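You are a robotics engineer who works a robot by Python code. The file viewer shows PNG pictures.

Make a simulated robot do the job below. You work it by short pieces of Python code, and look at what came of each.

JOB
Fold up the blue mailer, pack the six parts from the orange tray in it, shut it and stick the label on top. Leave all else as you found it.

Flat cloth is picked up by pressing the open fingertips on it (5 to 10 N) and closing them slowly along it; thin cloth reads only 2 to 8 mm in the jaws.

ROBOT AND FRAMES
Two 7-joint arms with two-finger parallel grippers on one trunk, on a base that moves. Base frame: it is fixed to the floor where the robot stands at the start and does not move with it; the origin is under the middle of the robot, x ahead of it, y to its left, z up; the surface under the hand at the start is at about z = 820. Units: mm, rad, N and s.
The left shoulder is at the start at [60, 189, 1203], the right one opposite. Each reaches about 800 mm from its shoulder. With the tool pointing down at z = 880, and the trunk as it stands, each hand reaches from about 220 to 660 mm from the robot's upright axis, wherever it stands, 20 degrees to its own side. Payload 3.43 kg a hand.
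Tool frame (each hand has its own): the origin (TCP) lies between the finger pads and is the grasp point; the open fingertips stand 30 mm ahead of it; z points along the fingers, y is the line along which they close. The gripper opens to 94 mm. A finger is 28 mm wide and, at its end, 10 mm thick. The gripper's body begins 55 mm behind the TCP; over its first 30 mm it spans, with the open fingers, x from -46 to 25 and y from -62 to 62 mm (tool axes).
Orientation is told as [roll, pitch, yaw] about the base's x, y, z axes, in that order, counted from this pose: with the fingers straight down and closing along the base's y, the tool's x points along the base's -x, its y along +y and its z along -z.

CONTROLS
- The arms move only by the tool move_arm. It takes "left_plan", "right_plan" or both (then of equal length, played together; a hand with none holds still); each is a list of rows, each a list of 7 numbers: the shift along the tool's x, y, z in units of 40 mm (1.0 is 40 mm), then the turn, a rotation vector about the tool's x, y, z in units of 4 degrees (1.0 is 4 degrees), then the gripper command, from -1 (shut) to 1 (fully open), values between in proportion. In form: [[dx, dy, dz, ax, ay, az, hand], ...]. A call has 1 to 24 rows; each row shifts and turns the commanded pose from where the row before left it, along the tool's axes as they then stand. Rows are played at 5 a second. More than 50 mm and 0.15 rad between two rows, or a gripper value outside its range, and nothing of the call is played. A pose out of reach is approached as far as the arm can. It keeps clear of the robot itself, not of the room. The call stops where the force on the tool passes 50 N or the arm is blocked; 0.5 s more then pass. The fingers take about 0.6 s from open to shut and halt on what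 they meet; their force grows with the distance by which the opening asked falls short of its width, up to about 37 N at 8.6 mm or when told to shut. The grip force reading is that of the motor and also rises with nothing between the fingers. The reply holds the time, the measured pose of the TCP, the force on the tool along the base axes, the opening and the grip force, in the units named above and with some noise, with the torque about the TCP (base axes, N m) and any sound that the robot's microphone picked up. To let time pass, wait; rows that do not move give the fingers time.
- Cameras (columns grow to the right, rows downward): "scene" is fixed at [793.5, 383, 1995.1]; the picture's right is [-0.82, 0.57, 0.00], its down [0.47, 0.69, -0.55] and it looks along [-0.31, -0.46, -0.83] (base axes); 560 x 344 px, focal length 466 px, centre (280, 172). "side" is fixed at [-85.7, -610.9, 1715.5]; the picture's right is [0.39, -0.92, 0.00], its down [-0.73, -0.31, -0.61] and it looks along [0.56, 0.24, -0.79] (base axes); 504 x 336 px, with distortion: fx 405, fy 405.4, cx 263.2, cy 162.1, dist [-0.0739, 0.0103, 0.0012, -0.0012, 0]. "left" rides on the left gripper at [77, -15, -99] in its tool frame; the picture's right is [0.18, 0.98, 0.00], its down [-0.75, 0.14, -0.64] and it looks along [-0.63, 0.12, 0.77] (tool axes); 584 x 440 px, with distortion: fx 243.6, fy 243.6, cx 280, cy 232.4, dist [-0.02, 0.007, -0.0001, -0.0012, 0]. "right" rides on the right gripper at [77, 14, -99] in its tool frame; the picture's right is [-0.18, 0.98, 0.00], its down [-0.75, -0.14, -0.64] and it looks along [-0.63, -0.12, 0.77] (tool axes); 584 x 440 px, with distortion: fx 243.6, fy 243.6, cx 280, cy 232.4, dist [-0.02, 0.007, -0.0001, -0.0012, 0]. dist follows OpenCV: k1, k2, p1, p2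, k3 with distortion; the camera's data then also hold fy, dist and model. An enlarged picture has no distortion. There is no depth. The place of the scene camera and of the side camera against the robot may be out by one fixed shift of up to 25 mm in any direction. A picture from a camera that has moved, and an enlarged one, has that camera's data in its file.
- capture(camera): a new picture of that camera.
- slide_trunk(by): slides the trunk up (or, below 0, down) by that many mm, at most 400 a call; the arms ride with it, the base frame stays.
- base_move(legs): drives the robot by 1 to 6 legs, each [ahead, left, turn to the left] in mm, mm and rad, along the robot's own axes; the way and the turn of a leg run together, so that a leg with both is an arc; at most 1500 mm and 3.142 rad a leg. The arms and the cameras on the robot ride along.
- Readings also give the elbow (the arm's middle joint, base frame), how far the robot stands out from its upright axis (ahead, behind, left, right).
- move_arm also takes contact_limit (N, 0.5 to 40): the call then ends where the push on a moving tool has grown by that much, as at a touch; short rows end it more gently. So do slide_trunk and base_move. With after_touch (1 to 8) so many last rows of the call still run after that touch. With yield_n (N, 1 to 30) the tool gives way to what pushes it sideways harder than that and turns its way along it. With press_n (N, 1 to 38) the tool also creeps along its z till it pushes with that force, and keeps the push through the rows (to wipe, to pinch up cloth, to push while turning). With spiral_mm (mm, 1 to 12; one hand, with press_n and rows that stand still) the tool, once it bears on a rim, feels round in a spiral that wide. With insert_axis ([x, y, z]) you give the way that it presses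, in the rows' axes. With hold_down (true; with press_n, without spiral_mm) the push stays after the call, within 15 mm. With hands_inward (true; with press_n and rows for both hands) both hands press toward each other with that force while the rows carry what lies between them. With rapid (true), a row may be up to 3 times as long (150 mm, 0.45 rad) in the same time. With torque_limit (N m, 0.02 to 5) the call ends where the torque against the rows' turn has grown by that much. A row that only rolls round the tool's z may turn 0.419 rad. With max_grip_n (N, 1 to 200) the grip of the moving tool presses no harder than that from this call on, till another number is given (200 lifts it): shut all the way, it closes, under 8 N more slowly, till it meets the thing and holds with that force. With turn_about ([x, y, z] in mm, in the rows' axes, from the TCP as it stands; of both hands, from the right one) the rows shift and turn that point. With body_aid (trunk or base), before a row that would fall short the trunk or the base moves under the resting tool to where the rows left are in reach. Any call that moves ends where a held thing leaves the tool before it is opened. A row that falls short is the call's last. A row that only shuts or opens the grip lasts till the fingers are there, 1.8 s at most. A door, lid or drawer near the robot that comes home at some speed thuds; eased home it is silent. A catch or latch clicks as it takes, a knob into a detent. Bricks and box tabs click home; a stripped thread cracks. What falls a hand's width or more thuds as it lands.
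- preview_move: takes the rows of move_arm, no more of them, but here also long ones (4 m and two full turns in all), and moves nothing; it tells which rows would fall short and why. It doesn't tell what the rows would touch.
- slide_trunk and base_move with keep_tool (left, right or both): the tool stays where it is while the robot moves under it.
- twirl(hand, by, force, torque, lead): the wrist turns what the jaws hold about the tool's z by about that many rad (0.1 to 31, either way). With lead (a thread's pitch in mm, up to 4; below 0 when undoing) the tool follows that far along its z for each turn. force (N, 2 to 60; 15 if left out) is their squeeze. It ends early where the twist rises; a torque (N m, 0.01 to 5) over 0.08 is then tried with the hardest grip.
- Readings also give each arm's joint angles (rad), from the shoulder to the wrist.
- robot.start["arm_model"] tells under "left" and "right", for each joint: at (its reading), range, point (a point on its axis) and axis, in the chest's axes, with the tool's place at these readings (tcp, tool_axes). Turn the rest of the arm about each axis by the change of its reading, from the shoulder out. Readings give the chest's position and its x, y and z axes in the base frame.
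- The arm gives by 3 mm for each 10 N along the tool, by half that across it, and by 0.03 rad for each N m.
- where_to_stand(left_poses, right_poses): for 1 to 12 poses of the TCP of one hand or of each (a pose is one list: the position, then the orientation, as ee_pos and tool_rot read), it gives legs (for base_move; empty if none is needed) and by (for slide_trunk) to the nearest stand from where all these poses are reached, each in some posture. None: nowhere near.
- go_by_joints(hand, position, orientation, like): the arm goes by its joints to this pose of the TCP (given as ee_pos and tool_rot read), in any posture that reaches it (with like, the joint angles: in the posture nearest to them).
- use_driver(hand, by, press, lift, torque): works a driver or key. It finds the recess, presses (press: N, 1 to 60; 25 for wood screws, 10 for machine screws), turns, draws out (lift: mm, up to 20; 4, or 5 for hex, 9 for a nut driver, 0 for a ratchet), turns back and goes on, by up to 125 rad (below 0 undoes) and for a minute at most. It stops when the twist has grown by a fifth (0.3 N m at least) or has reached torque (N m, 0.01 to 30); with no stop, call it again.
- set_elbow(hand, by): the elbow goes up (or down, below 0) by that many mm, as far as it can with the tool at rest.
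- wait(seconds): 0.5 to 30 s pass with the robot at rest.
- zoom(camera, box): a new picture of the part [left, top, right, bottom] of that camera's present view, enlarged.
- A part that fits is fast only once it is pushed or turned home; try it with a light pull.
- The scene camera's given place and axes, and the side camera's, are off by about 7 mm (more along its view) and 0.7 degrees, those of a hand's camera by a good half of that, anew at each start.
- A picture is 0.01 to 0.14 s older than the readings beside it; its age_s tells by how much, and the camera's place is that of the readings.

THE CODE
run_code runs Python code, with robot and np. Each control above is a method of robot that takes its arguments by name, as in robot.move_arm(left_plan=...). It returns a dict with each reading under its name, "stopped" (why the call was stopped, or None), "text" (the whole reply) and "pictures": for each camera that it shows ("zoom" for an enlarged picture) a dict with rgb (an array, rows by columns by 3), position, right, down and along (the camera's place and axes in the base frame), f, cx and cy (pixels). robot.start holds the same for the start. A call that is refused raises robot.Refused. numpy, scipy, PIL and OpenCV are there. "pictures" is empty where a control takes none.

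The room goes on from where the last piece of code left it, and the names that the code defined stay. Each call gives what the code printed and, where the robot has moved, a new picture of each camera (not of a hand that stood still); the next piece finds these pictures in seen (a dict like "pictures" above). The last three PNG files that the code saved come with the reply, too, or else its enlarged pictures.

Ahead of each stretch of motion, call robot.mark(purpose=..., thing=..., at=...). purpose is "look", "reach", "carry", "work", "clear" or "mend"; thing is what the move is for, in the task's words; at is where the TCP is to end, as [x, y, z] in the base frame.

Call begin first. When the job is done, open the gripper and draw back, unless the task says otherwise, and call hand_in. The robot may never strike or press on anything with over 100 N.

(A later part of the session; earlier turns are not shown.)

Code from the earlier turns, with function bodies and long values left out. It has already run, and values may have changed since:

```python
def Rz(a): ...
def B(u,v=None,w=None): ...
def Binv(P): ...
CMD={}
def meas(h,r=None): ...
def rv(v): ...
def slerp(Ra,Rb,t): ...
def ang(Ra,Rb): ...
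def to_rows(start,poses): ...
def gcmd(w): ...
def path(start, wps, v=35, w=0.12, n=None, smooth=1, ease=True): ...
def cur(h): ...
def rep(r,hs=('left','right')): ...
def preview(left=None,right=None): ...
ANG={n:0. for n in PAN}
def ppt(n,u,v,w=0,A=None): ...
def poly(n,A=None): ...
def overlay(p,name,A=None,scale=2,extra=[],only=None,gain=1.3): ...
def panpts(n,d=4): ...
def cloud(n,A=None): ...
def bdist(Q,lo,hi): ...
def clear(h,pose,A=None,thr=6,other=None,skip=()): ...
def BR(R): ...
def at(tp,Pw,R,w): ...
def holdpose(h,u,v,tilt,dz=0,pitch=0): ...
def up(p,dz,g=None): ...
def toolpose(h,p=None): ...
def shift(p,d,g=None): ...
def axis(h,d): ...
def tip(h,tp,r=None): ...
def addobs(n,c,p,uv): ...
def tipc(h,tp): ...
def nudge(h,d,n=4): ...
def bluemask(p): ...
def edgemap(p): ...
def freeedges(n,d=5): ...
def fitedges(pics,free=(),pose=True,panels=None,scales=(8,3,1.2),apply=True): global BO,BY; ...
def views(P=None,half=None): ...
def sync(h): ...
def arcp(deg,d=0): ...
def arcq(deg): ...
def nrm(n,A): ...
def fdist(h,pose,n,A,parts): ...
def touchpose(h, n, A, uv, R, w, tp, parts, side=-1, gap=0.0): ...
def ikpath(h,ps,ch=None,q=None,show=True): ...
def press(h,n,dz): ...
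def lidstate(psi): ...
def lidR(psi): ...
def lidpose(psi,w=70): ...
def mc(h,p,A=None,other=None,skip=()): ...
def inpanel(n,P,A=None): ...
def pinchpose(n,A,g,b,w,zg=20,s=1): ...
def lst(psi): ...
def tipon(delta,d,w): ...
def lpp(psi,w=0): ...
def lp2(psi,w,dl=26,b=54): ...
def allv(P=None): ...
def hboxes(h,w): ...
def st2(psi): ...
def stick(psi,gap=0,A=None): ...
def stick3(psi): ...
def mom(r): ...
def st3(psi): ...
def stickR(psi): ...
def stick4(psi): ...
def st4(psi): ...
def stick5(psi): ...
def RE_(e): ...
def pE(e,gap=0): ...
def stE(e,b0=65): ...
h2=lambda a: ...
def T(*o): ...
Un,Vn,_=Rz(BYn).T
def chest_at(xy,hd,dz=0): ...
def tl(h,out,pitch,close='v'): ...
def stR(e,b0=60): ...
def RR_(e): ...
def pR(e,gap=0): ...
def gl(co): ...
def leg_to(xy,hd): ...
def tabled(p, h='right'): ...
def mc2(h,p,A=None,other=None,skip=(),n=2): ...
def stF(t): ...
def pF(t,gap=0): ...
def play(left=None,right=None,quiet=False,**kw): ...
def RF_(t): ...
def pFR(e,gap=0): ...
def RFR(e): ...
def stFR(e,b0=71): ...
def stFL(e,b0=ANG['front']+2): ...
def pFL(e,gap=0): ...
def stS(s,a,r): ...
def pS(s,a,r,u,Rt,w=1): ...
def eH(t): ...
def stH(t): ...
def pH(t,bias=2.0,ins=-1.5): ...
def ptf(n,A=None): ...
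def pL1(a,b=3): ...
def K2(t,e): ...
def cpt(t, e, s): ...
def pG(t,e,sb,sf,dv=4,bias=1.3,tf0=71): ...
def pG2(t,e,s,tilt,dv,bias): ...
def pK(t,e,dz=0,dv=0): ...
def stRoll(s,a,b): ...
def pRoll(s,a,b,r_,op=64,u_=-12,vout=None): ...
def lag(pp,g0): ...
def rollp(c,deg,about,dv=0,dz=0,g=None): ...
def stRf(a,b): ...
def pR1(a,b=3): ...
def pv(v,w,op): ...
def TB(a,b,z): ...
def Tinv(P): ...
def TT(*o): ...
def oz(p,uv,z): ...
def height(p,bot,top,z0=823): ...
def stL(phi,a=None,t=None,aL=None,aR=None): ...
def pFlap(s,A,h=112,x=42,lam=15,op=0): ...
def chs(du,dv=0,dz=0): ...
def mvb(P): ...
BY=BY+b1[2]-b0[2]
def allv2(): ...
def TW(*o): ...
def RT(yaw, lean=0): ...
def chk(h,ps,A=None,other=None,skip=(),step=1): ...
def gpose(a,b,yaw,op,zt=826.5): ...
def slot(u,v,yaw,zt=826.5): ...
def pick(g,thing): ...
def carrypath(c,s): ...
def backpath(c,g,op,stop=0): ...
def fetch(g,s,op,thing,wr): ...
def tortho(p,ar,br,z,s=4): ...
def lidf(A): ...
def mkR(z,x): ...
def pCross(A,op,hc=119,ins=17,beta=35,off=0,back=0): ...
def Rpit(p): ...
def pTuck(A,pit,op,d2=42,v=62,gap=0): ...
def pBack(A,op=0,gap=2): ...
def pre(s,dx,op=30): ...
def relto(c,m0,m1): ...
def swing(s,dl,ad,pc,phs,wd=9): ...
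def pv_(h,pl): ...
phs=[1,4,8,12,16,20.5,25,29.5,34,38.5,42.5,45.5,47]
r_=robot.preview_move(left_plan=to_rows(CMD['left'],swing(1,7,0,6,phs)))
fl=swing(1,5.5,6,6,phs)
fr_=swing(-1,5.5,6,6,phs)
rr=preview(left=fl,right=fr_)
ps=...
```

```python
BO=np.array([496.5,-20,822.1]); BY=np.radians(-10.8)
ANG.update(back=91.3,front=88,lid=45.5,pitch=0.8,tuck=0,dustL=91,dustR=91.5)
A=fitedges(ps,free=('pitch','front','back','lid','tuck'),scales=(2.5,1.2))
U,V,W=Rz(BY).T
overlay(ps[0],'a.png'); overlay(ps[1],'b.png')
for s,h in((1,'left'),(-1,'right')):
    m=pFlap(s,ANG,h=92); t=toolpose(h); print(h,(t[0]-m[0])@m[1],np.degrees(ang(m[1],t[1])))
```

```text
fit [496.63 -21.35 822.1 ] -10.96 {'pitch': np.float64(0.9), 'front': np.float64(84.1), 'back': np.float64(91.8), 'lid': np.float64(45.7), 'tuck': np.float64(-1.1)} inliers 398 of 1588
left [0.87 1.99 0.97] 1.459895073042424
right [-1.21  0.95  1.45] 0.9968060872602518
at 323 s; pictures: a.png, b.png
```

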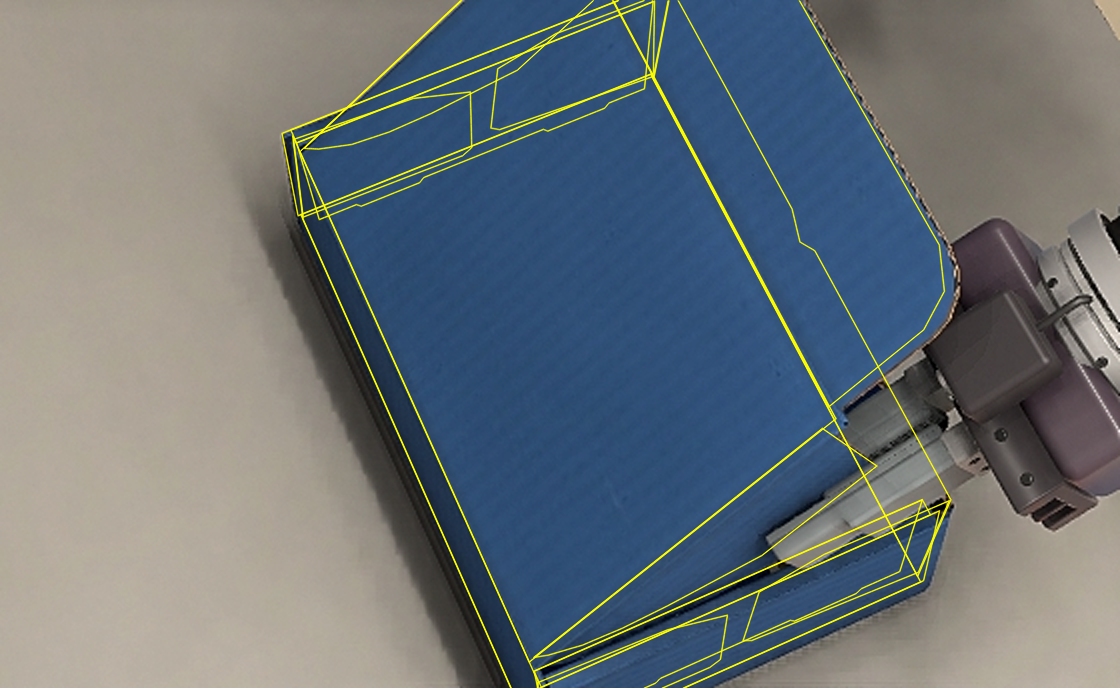

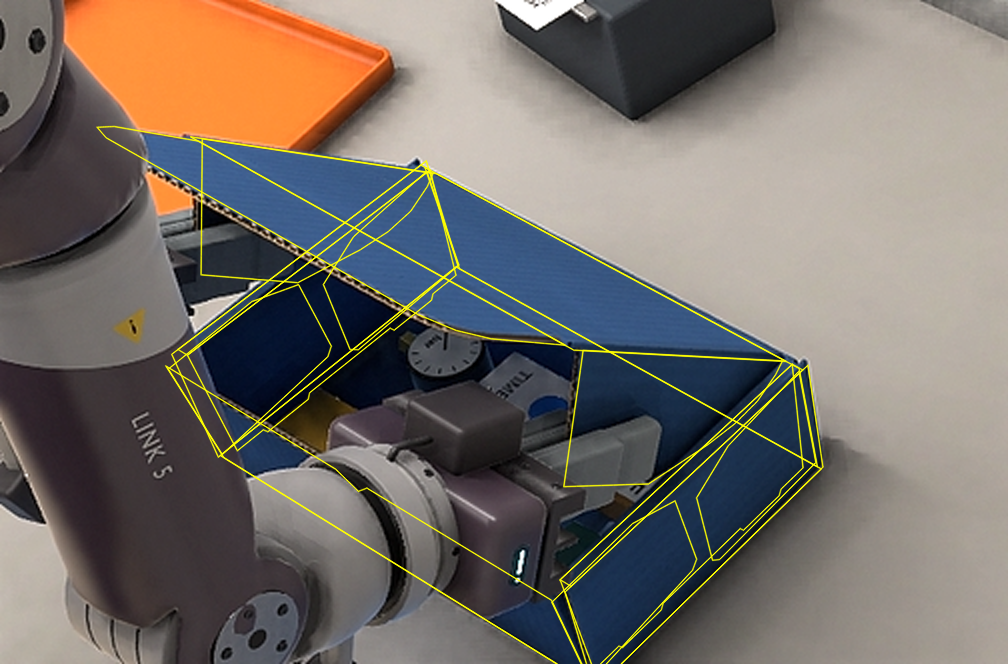

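```python
ANG.update(front=87.5,tuck=0,dustL=89,dustR=91.5)
def pCross(A,op,hc=119,ins=17,beta=35,off=0,back=0):
    O,eh,n=lidf(A); b=np.radians(beta); z=-(np.cos(b)*V+np.sin(b)*eh); R=mkR(z,-np.cos(b)*eh+np.sin(b)*V)
    return at((0,0,30-ins+back),O+hc*eh+114.07*V+(31.6+off)*n,R,op)
def LF(h,v,x,R,op,A=None):
    O,eh,n=lidf(ANG if A is None else A); return at((0,0,30),O+h*eh+v*V+x*n,R,op)
def pBack(op=0,gap=1,lean=30,v=45,w=42,ub=None):
    l=np.radians(lean); R=mkR(-(np.sin(l)*V+np.cos(l)*W),np.cos(l)*V-np.sin(l)*W)
    ub=Binv(ppt('back',150,0,-1.5))[0] if ub is None else ub
    return at((0,0,30),B(ub+gap+max(op,5.4)/2+15,v-15,w),R,op)
c=cur('left'); X=pCross(ANG,80,off=-1); o=gcmd(22)
wl=[(c[0]-c[1][:,2]*52,c[1],o),LF(168,150,48,slerp(c[1],X[1],0.33),36),LF(160,160,32,slerp(c[1],X[1],0.8),74),pCross(ANG,80,off=-1,back=38),X]
pl=[(c[0],c[1],o)]+path((c[0],c[1],o),wl,v=26,w=0.13); print(len(pl))
chk('left',pl,other=cur('right'))
print([mc2('left',p,n=1) for p in pl])
preview(left=pl)
K=pBack(); print(mc2('left',K,n=5))
Kp=path(X,[pCross(ANG,80,back=40),(B(70,165,150),slerp(X[1],K[1],0.6),0),shift(K,[12,8,25]),K],v=30,w=0.13)
o_=ikpath('left',pl+Kp,show=False); print([ (q.round(2),round(e)) for q,e in o_[::3]+o_[-1:]])
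```

```text
19
left clearances {'f-/dustL': (6.7, 17), 'F-/dustL': (6.7, 18), 'f+/dustL': (9.4, 17), 'F+/dustL': (9.4, 18), 'f+/lid': (9.4, 17), 'F+/lid': (9.4, 18), 'f-/spineL': (9.9, 18), 'f-/inL': (9.9, 18)}
['f-/dustL 9', 'f-/dustL 9', 'f-/dustL 8', 'f-/dustL 8', 'f-/dustL 16', 'f-/dustL 22', 'table 92', 'table 92', 'table 92', 'table 93', 'table 94', 'table 96', 'table 100', 'table 104', 'table 106', 'f+/lid 25', 'f+/lid 11', 'f-/dustL 7', 'f-/dustL 7']
left hand would fall short: row 5, 6, 7, 8, 9, 10, 11, 12, 13, 14 (row 5: the arm would meet the robot's body; short by 10.0 mm and 0.105 rad; another posture of the arm reaches the last pose; with body_aid the robot looks for a place from which the rows are in reach)
body/lid 2 F-/back 4 F-/lid 4 f-/back 9 f-/lid 10
[(array([-0.41,  0.36,  1.29,  1.65,  0.41, -1.24,  0.1 ]), 0), (array([-0.46,  0.22,  1.35,  1.84,  0.41, -1.35,  0.12]), 0), (array([ 0.04,  0.18,  1.45,  1.87, -0.27, -1.54, -0.3 ]), 0), (array([ 0.45,  0.19,  1.42,  1.77, -0.9 , -1.39, -0.61]), 0), (array([ 0.57,  0.24,  1.32,  1.63, -1.31, -1.26, -0.68]), 0), (array([ 0.5 ,  0.35,  1.23,  1.45, -1.55, -1.19, -0.71]), 0), (array([ 0.34,  0.45,  1.2 ,  1.32, -1.49, -1.15, -0.73]), 0), (array([ 0.39,  0.42,  1.09,  1.35, -1.65, -1.05, -0.49]), 0), (array([ 0.24,  0.65,  0.72,  1.2 , -2.01, -0.85,  0.27]), 0), (array([ 0.04,  0.92,  0.5 ,  1.04, -2.28, -0.81,  0.84]), 0), (array([-0.08,  1.13,  0.39,  0.91, -2.39, -0.82,  1.12]), 0), (array([-0.08,  1.13,  0.39,  0.91, -2.39, -0.82,  1.12]), 0)]
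at 323 s; pictures: scene, side
```

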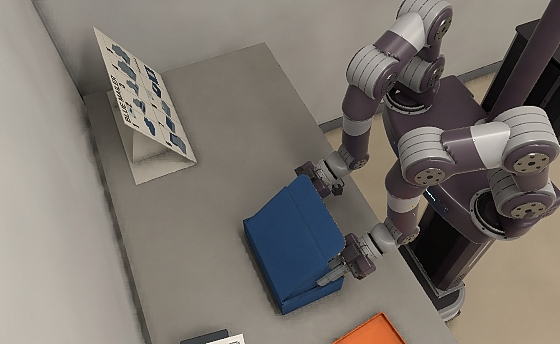

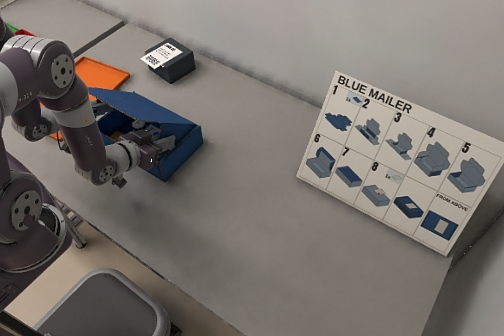

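```python
TS=[(47,0,20,60),(47,45,15,60),(47,80,12,60),(47,105,12,60),(60,105,23,60),(71,103,32,60)]
TP=[pTuck(stL(f,90,t),p,o,v=45) for f,t,p,o in TS]
cr=cur('right')
wr=[(cr[0]-cr[1][:,2]*52,cr[1],o),LF(170,-160,40,slerp(cr[1],TP[0][1],0.3),36),LF(190,-140,-35,slerp(cr[1],TP[0][1],0.65),50),LF(185,-40,-55,TP[0][1],60),shift(TP[0],[0,0,15])]
prr=path(cr,wr,v=30,w=0.13)
for du in (50,70,90):
    o_=ikpath('left',pl+Kp,chs(du),show=False); print(du,'K',o_[-1][0].round(2),round(max(e for q,e in o_),1))
    o_=ikpath('right',prr+path(prr[-1],TP,v=20),chs(du),show=False); print([ (q.round(2),round(e)) for q,e in o_[::4]+o_[-1:]])
```

```text
50 K [-0.07  1.43  0.14  0.6  -2.52 -1.01  1.31] 0.0
[(array([-0.32,  0.26,  1.38,  1.49,  0.31, -1.07,  0.01]), 0), (array([-0.08, -0.01,  1.29,  1.82, -0.06, -0.92, -0.23]), 0), (array([-0.  , -0.09,  0.97,  1.88, -0.46, -0.38, -0.37]), 0), (array([-0.21,  0.24,  0.38,  1.94,  0.06,  0.1 , -1.17]), 0), (array([-0.49,  0.38,  0.33,  1.67, -0.35,  0.48, -0.81]), 0), (array([-0.59,  0.47,  0.34,  1.61, -0.36,  0.49, -0.7 ]), 0), (array([-0.58,  0.6 ,  0.43,  1.52, -0.43,  0.38, -0.63]), 0), (array([-0.68,  0.2 ,  1.34,  1.04, -1.27,  0.35,  0.27]), 0)]
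70 K [-0.07  1.81 -0.21  0.34 -2.58 -1.21  1.46] 0.5
[(array([-0.3 ,  0.3 ,  1.34,  1.43,  0.29, -1.02, -0.01]), 0), (array([-0.07,  0.03,  1.27,  1.75, -0.07, -0.86, -0.23]), 0), (array([-0.  , -0.03,  0.96,  1.81, -0.5 , -0.34, -0.32]), 0), (array([-0.2 ,  0.37,  0.22,  1.95,  0.1 ,  0.12, -1.21]), 0), (array([-0.47,  0.51,  0.16,  1.69, -0.32,  0.49, -0.86]), 0), (array([-0.56,  0.59,  0.17,  1.63, -0.33,  0.5 , -0.75]), 0), (array([-0.55,  0.73,  0.24,  1.55, -0.39,  0.39, -0.69]), 0), (array([-0.65,  0.31,  1.19,  1.09, -1.31,  0.33,  0.28]), 0)]
90 K [-0.07  1.8  -0.21  0.34 -2.58 -1.17  1.46] 14.3
[(array([-0.28,  0.34,  1.3 ,  1.38,  0.28, -0.98, -0.02]), 0), (array([-0.07,  0.07,  1.25,  1.68, -0.08, -0.81, -0.22]), 0), (array([-0.  ,  0.03,  0.92,  1.74, -0.55, -0.32, -0.27]), 0), (array([-0.18,  0.64, -0.21,  2.12, -2.83, -0.12,  1.7 ]), 4), (array([-0.34,  0.71, -0.21,  1.93, -2.83, -0.31,  1.58]), 45), (array([-0.43,  0.79, -0.22,  1.9 , -2.83, -0.31,  1.67]), 48), (array([-0.44,  0.96, -0.22,  1.84, -2.83, -0.21,  1.67]), 41), (array([-0.62,  0.68,  0.5 ,  1.55, -1.8 ,  0.31,  0.77]), 0)]
at 323 s; pictures: none, as the robot has not moved
```

```python
Un3=np.array([*Un[:2],0]); Vn3=np.array([*Vn[:2],0])
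def pvs(h,pl,du,dz=0):
    d=du*Un3-[0,0,dz]; q=[shift(cur(h),d)]+[shift(p,d) for p in pl]
    if len(q)>24: q=[q[i] for i in np.linspace(0,len(q)-1,24).round().astype(int)]
    return pv_(h,q)[:330]
for du in (30,50,60):
    print(du,pvs('left',pl,du)); print(du,pvs('left',pl+Kp,du))
    print(du,pvs('right',prr[:6],du))
```

```text
30 every row is in reach
30 every row is in reach
30 every row is in reach
50 every row is in reach
50 every row is in reach
50 every row is in reach
60 every row is in reach
60 every row is in reach
60 every row is in reach
at 323 s; pictures: scene, side
```

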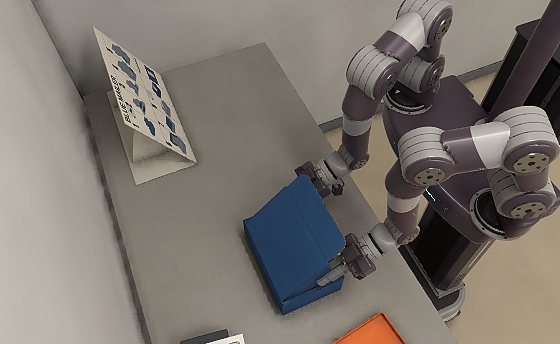

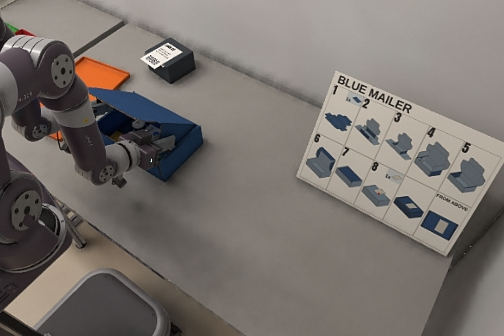

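```python
m0={h:meas(h)[0] for h in CMD}
robot.mark(purpose='reach',thing="blue mailer: a hold across the lid's left side",at=[float(a) for a in X[0]])
r=robot.base_move(legs=[[-45,0,0]],keep_tool='both'); last=r; rep(r); print(r['robot x, y, heading'],[meas(h)[0]-m0[h] for h in CMD])
sync('left'); sync('right')
c=cur('left')
wl=[(c[0]-c[1][:,2]*52,c[1],o),LF(168,150,48,slerp(c[1],X[1],0.33),36),LF(160,160,32,slerp(c[1],X[1],0.8),74),pCross(ANG,80,off=-1,back=38)]
pl=[(c[0],c[1],o)]+path((c[0],c[1],o),wl,v=26,w=0.13)
rr=preview(left=pl)
if 'every row' in rr['text'] and r['stopped'] is None:
    r=play(left=pl)
    ps=allv2()
    A=fitedges(ps,free=('pitch','front','back','lid','tuck','dustL'),scales=(4,2,1.2))
    U,V,W=Rz(BY).T
    overlay(ps[0],'a.png'); overlay(ps[1],'b.png'); overlay(ps[2],'c.png')
```

```text
t 324.2 stopped: None {'stops so far': '2, the hardest at 70 N'}
  left P [478.2 101.3 939.1] cmd-P [ 0.58 -1.03  0.1 ] dR 0.6 F [-0.5, -1.6, 4.4] T [0.18, -0.07, -0.07] w 7.0 16.1 q [-0.33  0.43  1.22  1.55  0.35 -1.14  0.04]
  right P [ 435.5 -124.   939.4] cmd-P [2.39 2.44 1.23] dR 0.5 F [-1.1, 1.1, -0.3] T [-0.1, 0.02, 0.09] w 6.8 12.8 q [-0.3   0.31  1.36  1.44  0.29 -1.05 -0.  ]
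[-5.2, 88.8, -0.21] [array([-0.9,  1.8,  0.2]), array([-1. , -1.6, -2.1])]
every row is in reach
t 329.8 stopped: None {"left joints allow a turn about the tool's z of": [2.618, -3.84], 'stops so far': '2, the hardest at 70 N'}
  left P [480.6 140.7 973. ] cmd-P [-1.86  0.16  0.79] dR 0.3 F [0.4, -0.1, 0.7] T [-0.01, -0.01, 0.0] w 79.9 0.0 q [ 0.39  0.52  1.07  1.28 -1.6  -1.16 -0.62]
fit [494.83 -23.42 822.1 ] -10.79 {'pitch': np.float64(0.4), 'front': np.float64(89.2), 'back': np.float64(91.0), 'lid': np.float64(45.5), 'tuck': np.float64(-1.1), 'dustL': np.float64(84.6)} inliers 515 of 1758
at 330 s; pictures: scene, left, side, a.png, b.png, c.png
```

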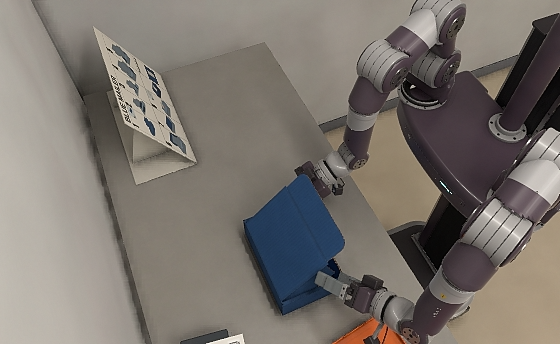

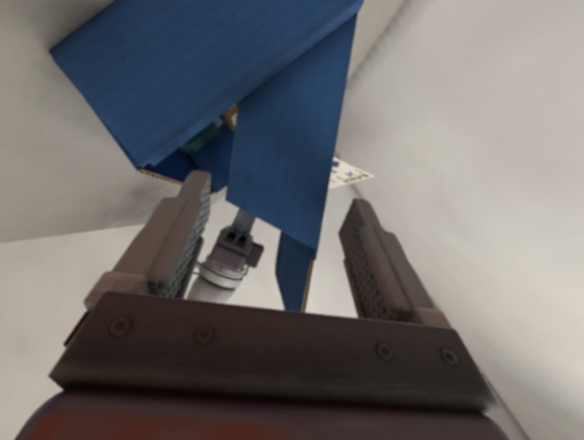

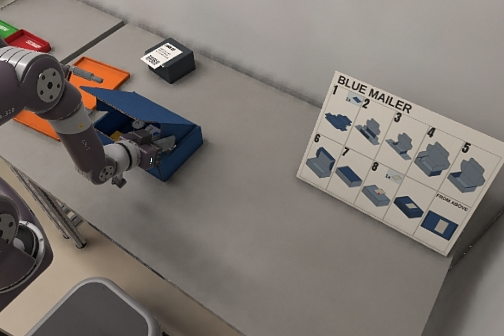

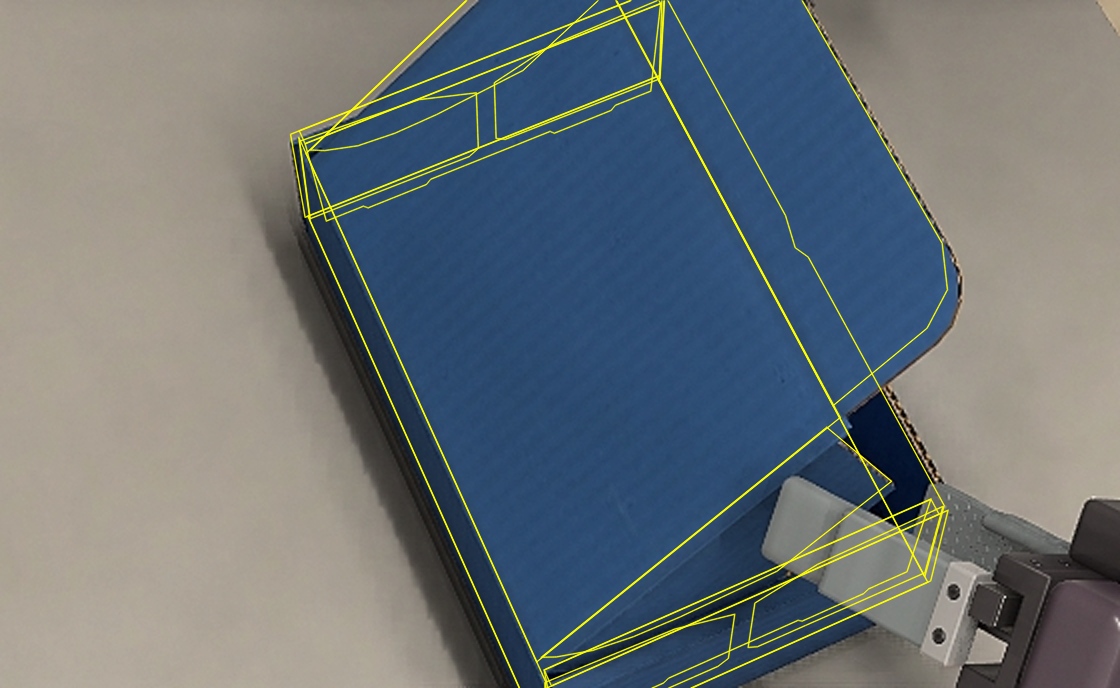

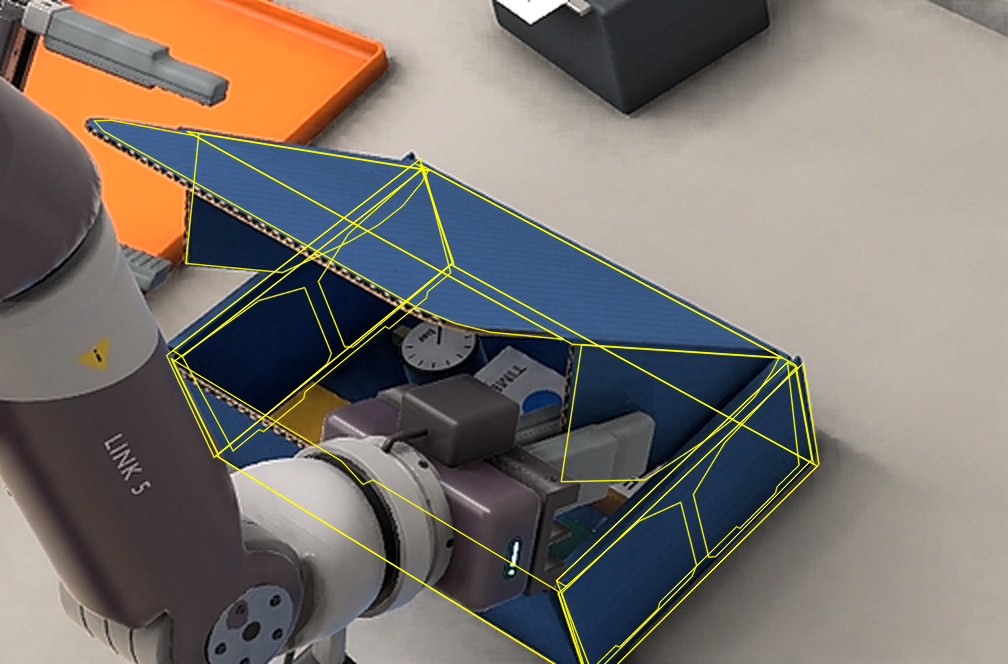

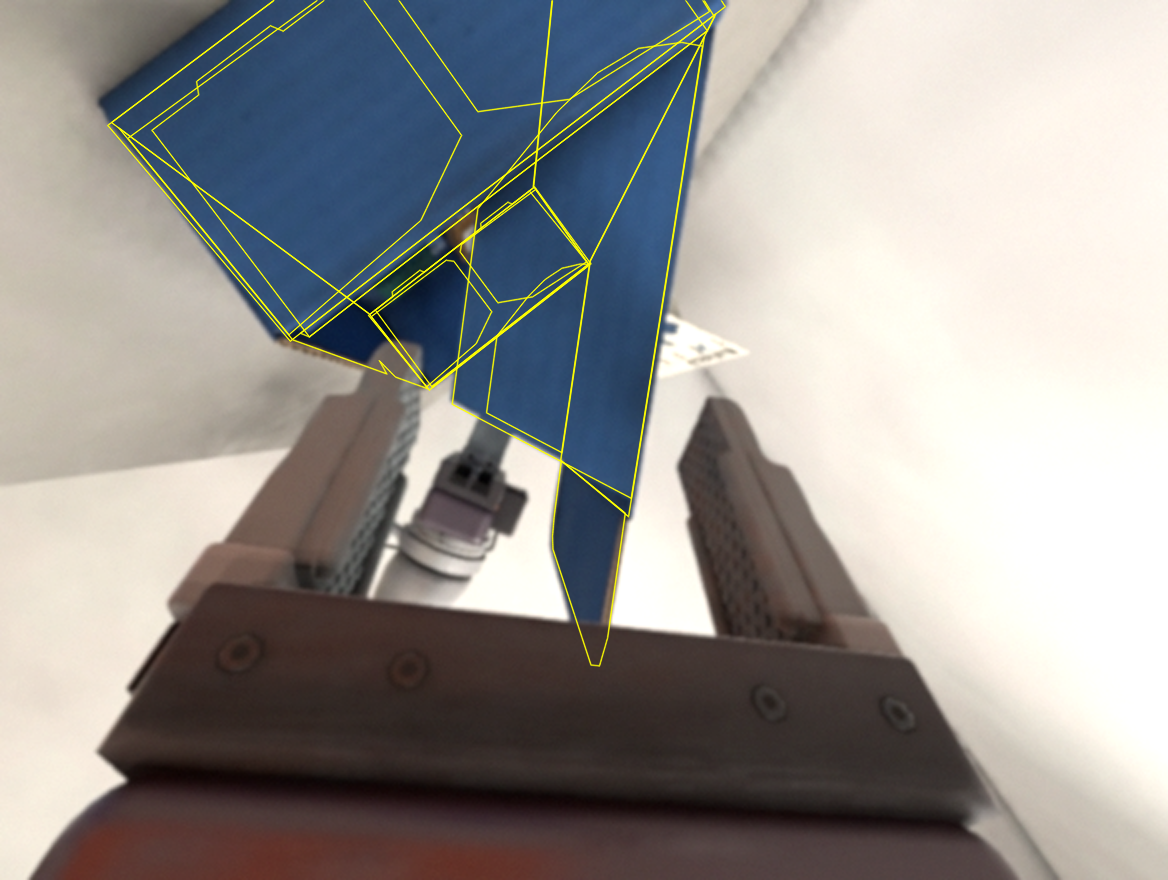

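```python
X=pCross(ANG,78,ins=13,off=0)
c=cur('left'); pl=path(c,[X],v=14)
r=play(left=pl+[(X[0],X[1],gcmd(74)),(X[0],X[1],-1.0)],max_grip_n=20)
print(r['right_force'])
def tk(A,pit,op,d2=42,v=45,gap=0):
    R=Rpit(pit); return touchpose('right','tuck',A,(313.47+d2,v),R,op,(0,op/2,30),('f+','F+'),gap=gap)
phn=ANG['lid']+ANG['back']-90
T0=tk(stL(phn,t=0),18,60)
cr=cur('right')
wr=[(cr[0]-cr[1][:,2]*52,cr[1],o),LF(168,-158,42,slerp(cr[1],T0[1],0.3),36),LF(185,-150,-30,slerp(cr[1],T0[1],0.6),50),LF(182,-50,-58,T0[1],60),shift(T0,[0,0,14])]
prr=[(cr[0],cr[1],o)]+path((cr[0],cr[1],o),wr,v=32,w=0.13); print(len(prr))
chk('right',prr,other=cur('left'))
ts=[0,8,18,29,40,51,62,73,84,94,101,105]
TP=[tk(stL(phn,t=t),np.interp(t,[0,60,105],[18,14,13]),60) for t in ts]
print([mc2('right',q,stL(phn,t=t),cur('left'),n=3) for q,t in zip(TP,ts)])
print(pv_('right',prr))
al=prr+TP; print(pv_('right',[al[i] for i in np.linspace(0,len(al)-1,24).round().astype(int)]))
```

```text
t 331.9 stopped: None {'left_mean force': [0.81, -0.13, 1.91], 'right_mean force': [-1.01, -0.33, 0.33], "left joints allow a turn about the tool's z of": [2.618, -3.84], 'stops so far': '2, the hardest at 70 N'}
  left P [486.3 109.1 960.1] cmd-P [-0.8  -0.45  0.64] dR 0.2 F [0.5, -0.2, 4.0] T [0.03, -0.03, 0.01] w 66.3 17.4 q [ 0.3   0.56  1.08  1.25 -1.5  -1.13 -0.63]
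[-1.6, -0.3, -0.5]
20
right clearances {'f+/tuck': (2.6, 12), 'f-/dustR': (7.9, 0), 'F-/dustR': (7.9, 0), 'F+/tuck': (8.0, 12), 'f+/dustR': (11.0, 2), 'F+/dustR': (13.8, 0), 'hands': (91.0, 19)}
['f+/tuck 1 F+/tuck 8 hands 88', 'f+/tuck 1 F+/tuck 12 hands 88', 'f+/tuck 1 F+/tuck 15 hands 86', 'f+/tuck 1 F+/tuck 18 hands 81', 'f+/tuck 1 F+/tuck 22 f-/lid 28', 'f+/tuck 1 f-/lid 20 f-/tuck 20', 'f+/tuck 1 f-/lid 14 f-/tuck 18', 'f+/tuck 1 f-/lid 11 f-/tuck 19', 'f+/tuck 1 f-/lid 9 F-/lid 22', 'f+/tuck 1 f-/lid 8 F+/tuck 20', 'f+/tuck 1 f-/lid 9 F+/tuck 18', 'f+/tuck 1 f-/lid 10 F+/tuck 17']
right hand would fall short: row 14, 15, 16, 17, 18, 19, 20 (row 14: the arm can't take that pose from this posture; short by 17.0 mm and 0.105 rad; another posture of the arm reaches the last pose; with body_aid the robot looks for a place from which the rows are in reach)
right hand would fall short: row 11, 12, 13, 14, 15, 16, 17, 18, 19, 20, 21, 22, 23, 24 (row 11: the arm can't take that pose from this posture; short by 17.0 mm and 0.105 rad; another posture of the arm reaches the last pose; with body_aid the robot looks for a place from which the rows are in reach)
at 332 s; pictures: scene, left, side
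```

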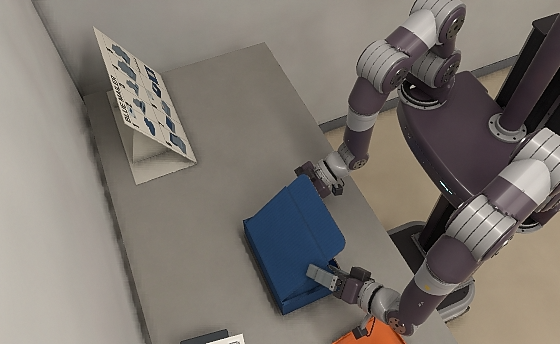

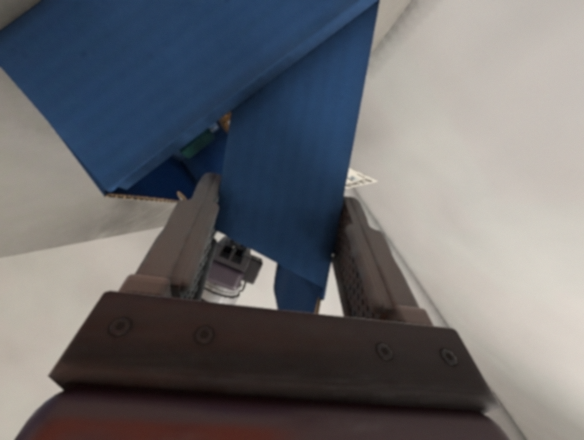

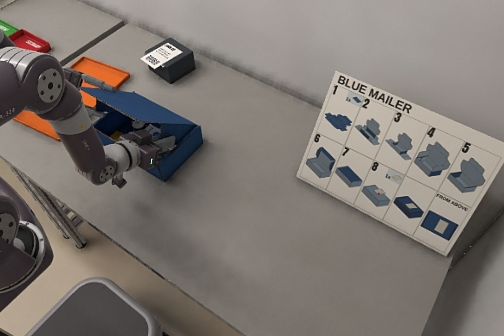

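```python
def rpath(t3,t4,f3=0.6,f4=1.0):
    R3=rv(U*np.radians(t3))@slerp(cr[1],T0[1],f3); R4=rv(U*np.radians(t4))@slerp(cr[1],T0[1],f4)
    wr=[(cr[0]-cr[1][:,2]*52,cr[1],o),LF(168,-160,42,slerp(cr[1],T0[1],0.3),36),LF(185,-156,-36,R3,50),LF(182,-55,-60,R4,60),shift(T0,[0,0,14])]
    return [(cr[0],cr[1],o)]+path((cr[0],cr[1],o),wr,v=34,w=0.135)
for t3 in (-10,-5,0,5,10):
    print(t3,[(t4,pv_('right',rpath(t3,t4))[:5]) for t4 in (-15,-10,-5,0,5,10,15,20)])
```

```text
-10 [(-15, 'right'), (-10, 'right'), (-5, 'right'), (0, 'right'), (5, 'right'), (10, 'every'), (15, 'every'), (20, 'every')]
-5 [(-15, 'every'), (-10, 'every'), (-5, 'every'), (0, 'right'), (5, 'right'), (10, 'right'), (15, 'right'), (20, 'right')]
0 [(-15, 'every'), (-10, 'right'), (-5, 'right'), (0, 'right'), (5, 'right'), (10, 'right'), (15, 'right'), (20, 'right')]
5 [(-15, 'right'), (-10, 'right'), (-5, 'right'), (0, 'right'), (5, 'right'), (10, 'right'), (15, 'right'), (20, 'right')]
10 [(-15, 'right'), (-10, 'right'), (-5, 'right'), (0, 'right'), (5, 'right'), (10, 'right'), (15, 'right'), (20, 'right')]
at 332 s; pictures: scene, side
```

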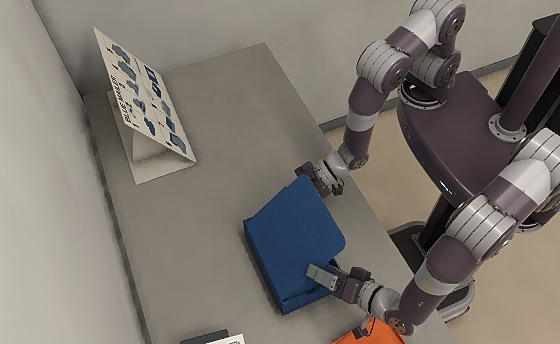

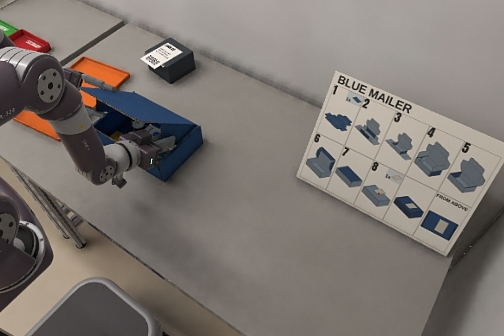

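```python
print([(t3,t4,pv_('right',rpath(t3,t4))[:5]) for t3 in (-7,-6,-5,-4,-3) for t4 in (-12,-8,-4)])
prr=rpath(-5,-9); print(len(prr)); chk('right',prr,other=cur('left'))
al=prr+TP+[tk(stL(f,t=t),p,60) for f,t,p in [(60,105,23),(71,103,32)]]
t_=pv_('right',[al[i] for i in np.linspace(0,len(al)-1,24).round().astype(int)]); print(t_)
if 'every' in pv_('right',prr):
    robot.mark(purpose='reach',thing="blue mailer: the lid's tuck flap",at=[float(a) for a in T0[0]])
    r=play(right=prr)
    ps=allv2()
    A=fitedges(ps,free=('pitch','front','back','lid','tuck','dustR'),scales=(4,2,1.2))
    U,V,W=Rz(BY).T
    overlay(ps[0],'a.png'); overlay(ps[1],'b.png'); overlay(ps[3],'c.png')
```

```text
[(-7, -12, 'every'), (-7, -8, 'every'), (-7, -4, 'every'), (-6, -12, 'every'), (-6, -8, 'every'), (-6, -4, 'every'), (-5, -12, 'every'), (-5, -8, 'every'), (-5, -4, 'every'), (-4, -12, 'every'), (-4, -8, 'every'), (-4, -4, 'every'), (-3, -12, 'every'), (-3, -8, 'every'), (-3, -4, 'right')]
20
right clearances {'f-/dustR': (7.9, 0), 'F-/dustR': (7.9, 0), 'f+/tuck': (9.2, 12), 'f+/dustR': (10.4, 2), 'F+/tuck': (13.4, 12), 'F+/dustR': (13.8, 0), 'hands': (91.0, 19)}
every row is in reach
t 337.2 stopped: None {"right joints allow a turn about the tool's z of": [3.665, -2.269], 'stops so far': '2, the hardest at 70 N'}
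  right P [ 469.2   27.7 1090.7] cmd-P [-3.82  0.3   1.21] dR 0.5 F [0.0, -0.5, 0.2] T [0.02, 0.02, 0.0] w 60.4 0.1 q [-0.58  0.54  0.08  1.73 -0.33  0.55 -0.76]
fit [494.96 -23.48 822.1 ] -10.43 {'pitch': np.float64(-0.5), 'front': np.float64(86.5), 'back': np.float64(88.5), 'lid': np.float64(48.8), 'tuck': np.float64(-2.9), 'dustR': np.float64(91.5)} inliers 502 of 1721
at 337 s; pictures: scene, right, side, a.png, b.png, c.png
```

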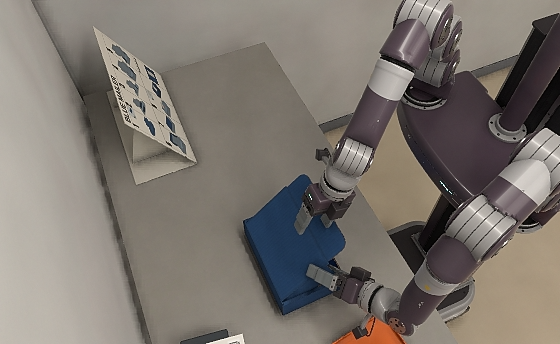

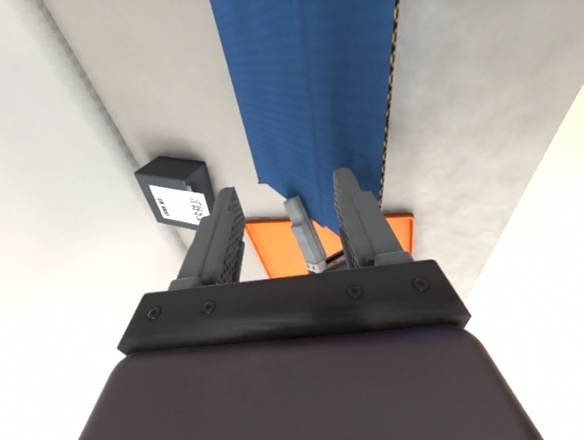

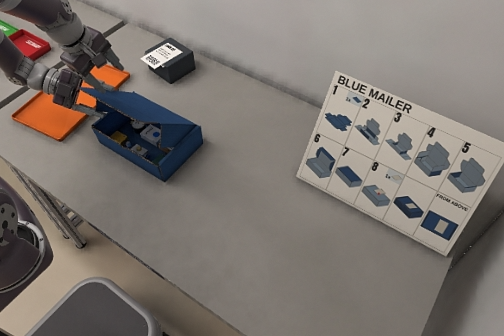

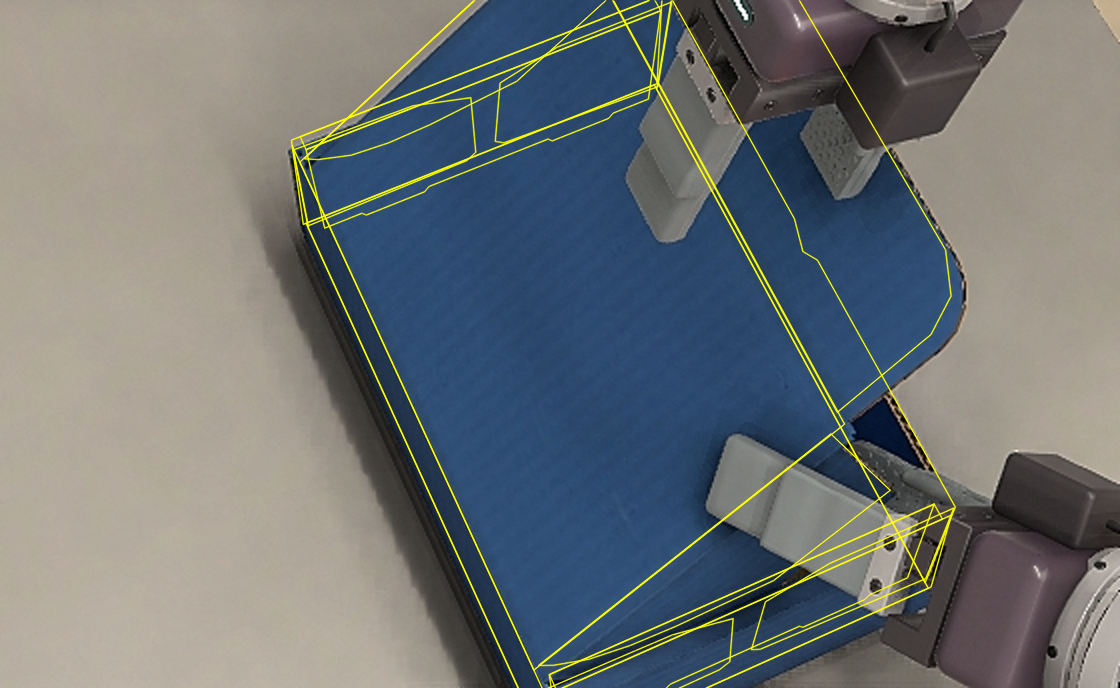

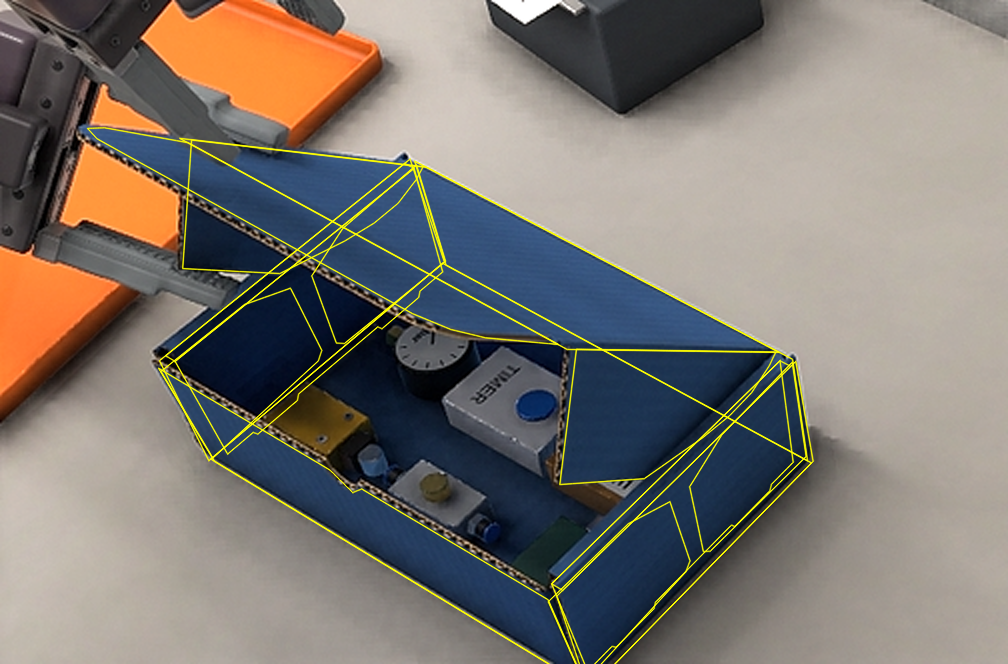

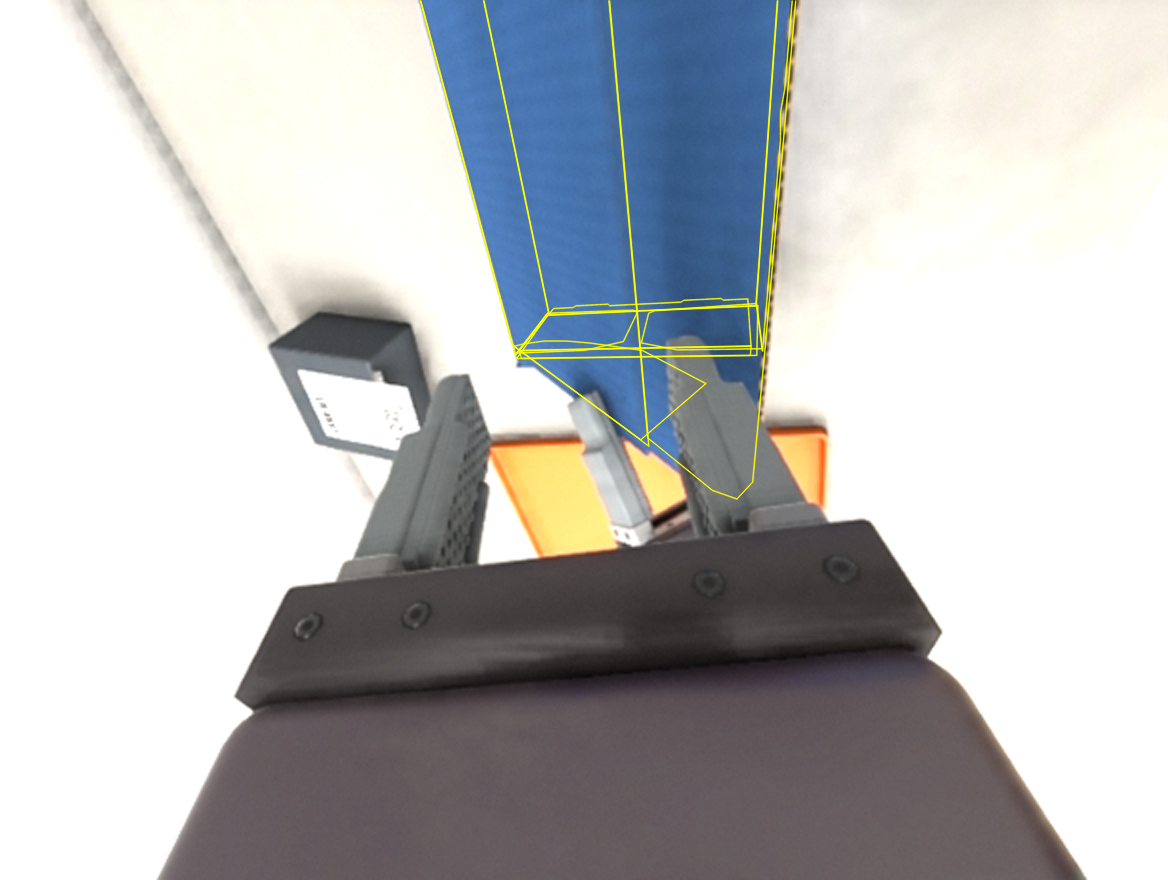

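```python
BO=BO+3*V; ANG.update(pitch=0,tuck=0,dustL=85,dustR=88)
print(toolpose('right')[0],meas('right')[0],CMD['right'][0])
CMD['right']=(CMD['right'][0]+0.6*((toolpose('right')[0]+meas('right')[0])/2-CMD['right'][0]),CMD['right'][1])
phn=ANG['lid']+ANG['back']-90; print(phn)
ts=[0,7,16,27,38,49,60,70,78,83,85]
TP=[tk(stL(phn,t=t),np.interp(t,[0,60,85],[18,13,11]),np.interp(t,[0,50,85],[60,60,56]),d2=43) for t in ts]
print([mc2('right',q,stL(phn,t=t),cur('left'),n=2) for q,t in zip(TP,ts)])
pl_=path(cur('right'),[TP[0]],n=2)+TP[1:]
robot.mark(purpose='work',thing="blue mailer: fold the lid's tuck flap",at=[float(a) for a in TP[-1][0]])
r=play(right=pl_); print(r['left_force'],r['left_ft_torque'],r['left_gripper_width'])
ANG['tuck']=85
ps=allv2()
A=fitedges(ps,free=('front','back','lid','tuck','dustR'),scales=(5,2,1.2))
U,V,W=Rz(BY).T
overlay(ps[0],'a.png'); overlay(ps[1],'b.png'); overlay(ps[2],'c.png')
```

```text
[ 468.63   27.44 1091.22] [ 469.2   27.7 1090.7] [ 465.38   28.   1091.91]
47.34512579006062
['f+/tuck 1 F+/tuck 10', 'f+/tuck 1 F+/tuck 12', 'f+/tuck 1 F+/tuck 14', 'f+/tuck 1 F+/tuck 19', 'f+/tuck 1 F+/tuck 23', 'f+/tuck 1 f-/lid 19', 'f+/tuck 1 f-/lid 12', 'f+/tuck 1 f-/lid 7', 'f+/tuck 1 f-/lid 4', 'f+/tuck 1 f-/lid 3', 'f+/tuck 1 f-/lid 3']
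t 340.1 stopped: None {"right joints allow a turn about the tool's z of": [3.84, -2.094], 'stops so far': '2, the hardest at 70 N'}
  right P [ 460.1   32.4 1010. ] cmd-P [ 0.5  -0.76 -1.97] dR 0.4 F [-1.2, 0.1, 5.5] T [-0.04, 0.19, -0.02] w 56.3 0.4 q [-0.56  0.7   0.13  1.66 -0.21  0.5  -0.85]
[1.2, 0.9, -0.4] [-0.09, -0.15, 0.02] 65.1
fit [492.78 -23.7  822.1 ] -12.15 {'front': np.float64(85.5), 'back': np.float64(89.7), 'lid': np.float64(47.8), 'tuck': np.float64(82.8), 'dustR': np.float64(91.2)} inliers 466 of 1740
at 340 s; pictures: scene, right, side, a.png, b.png, c.png
```

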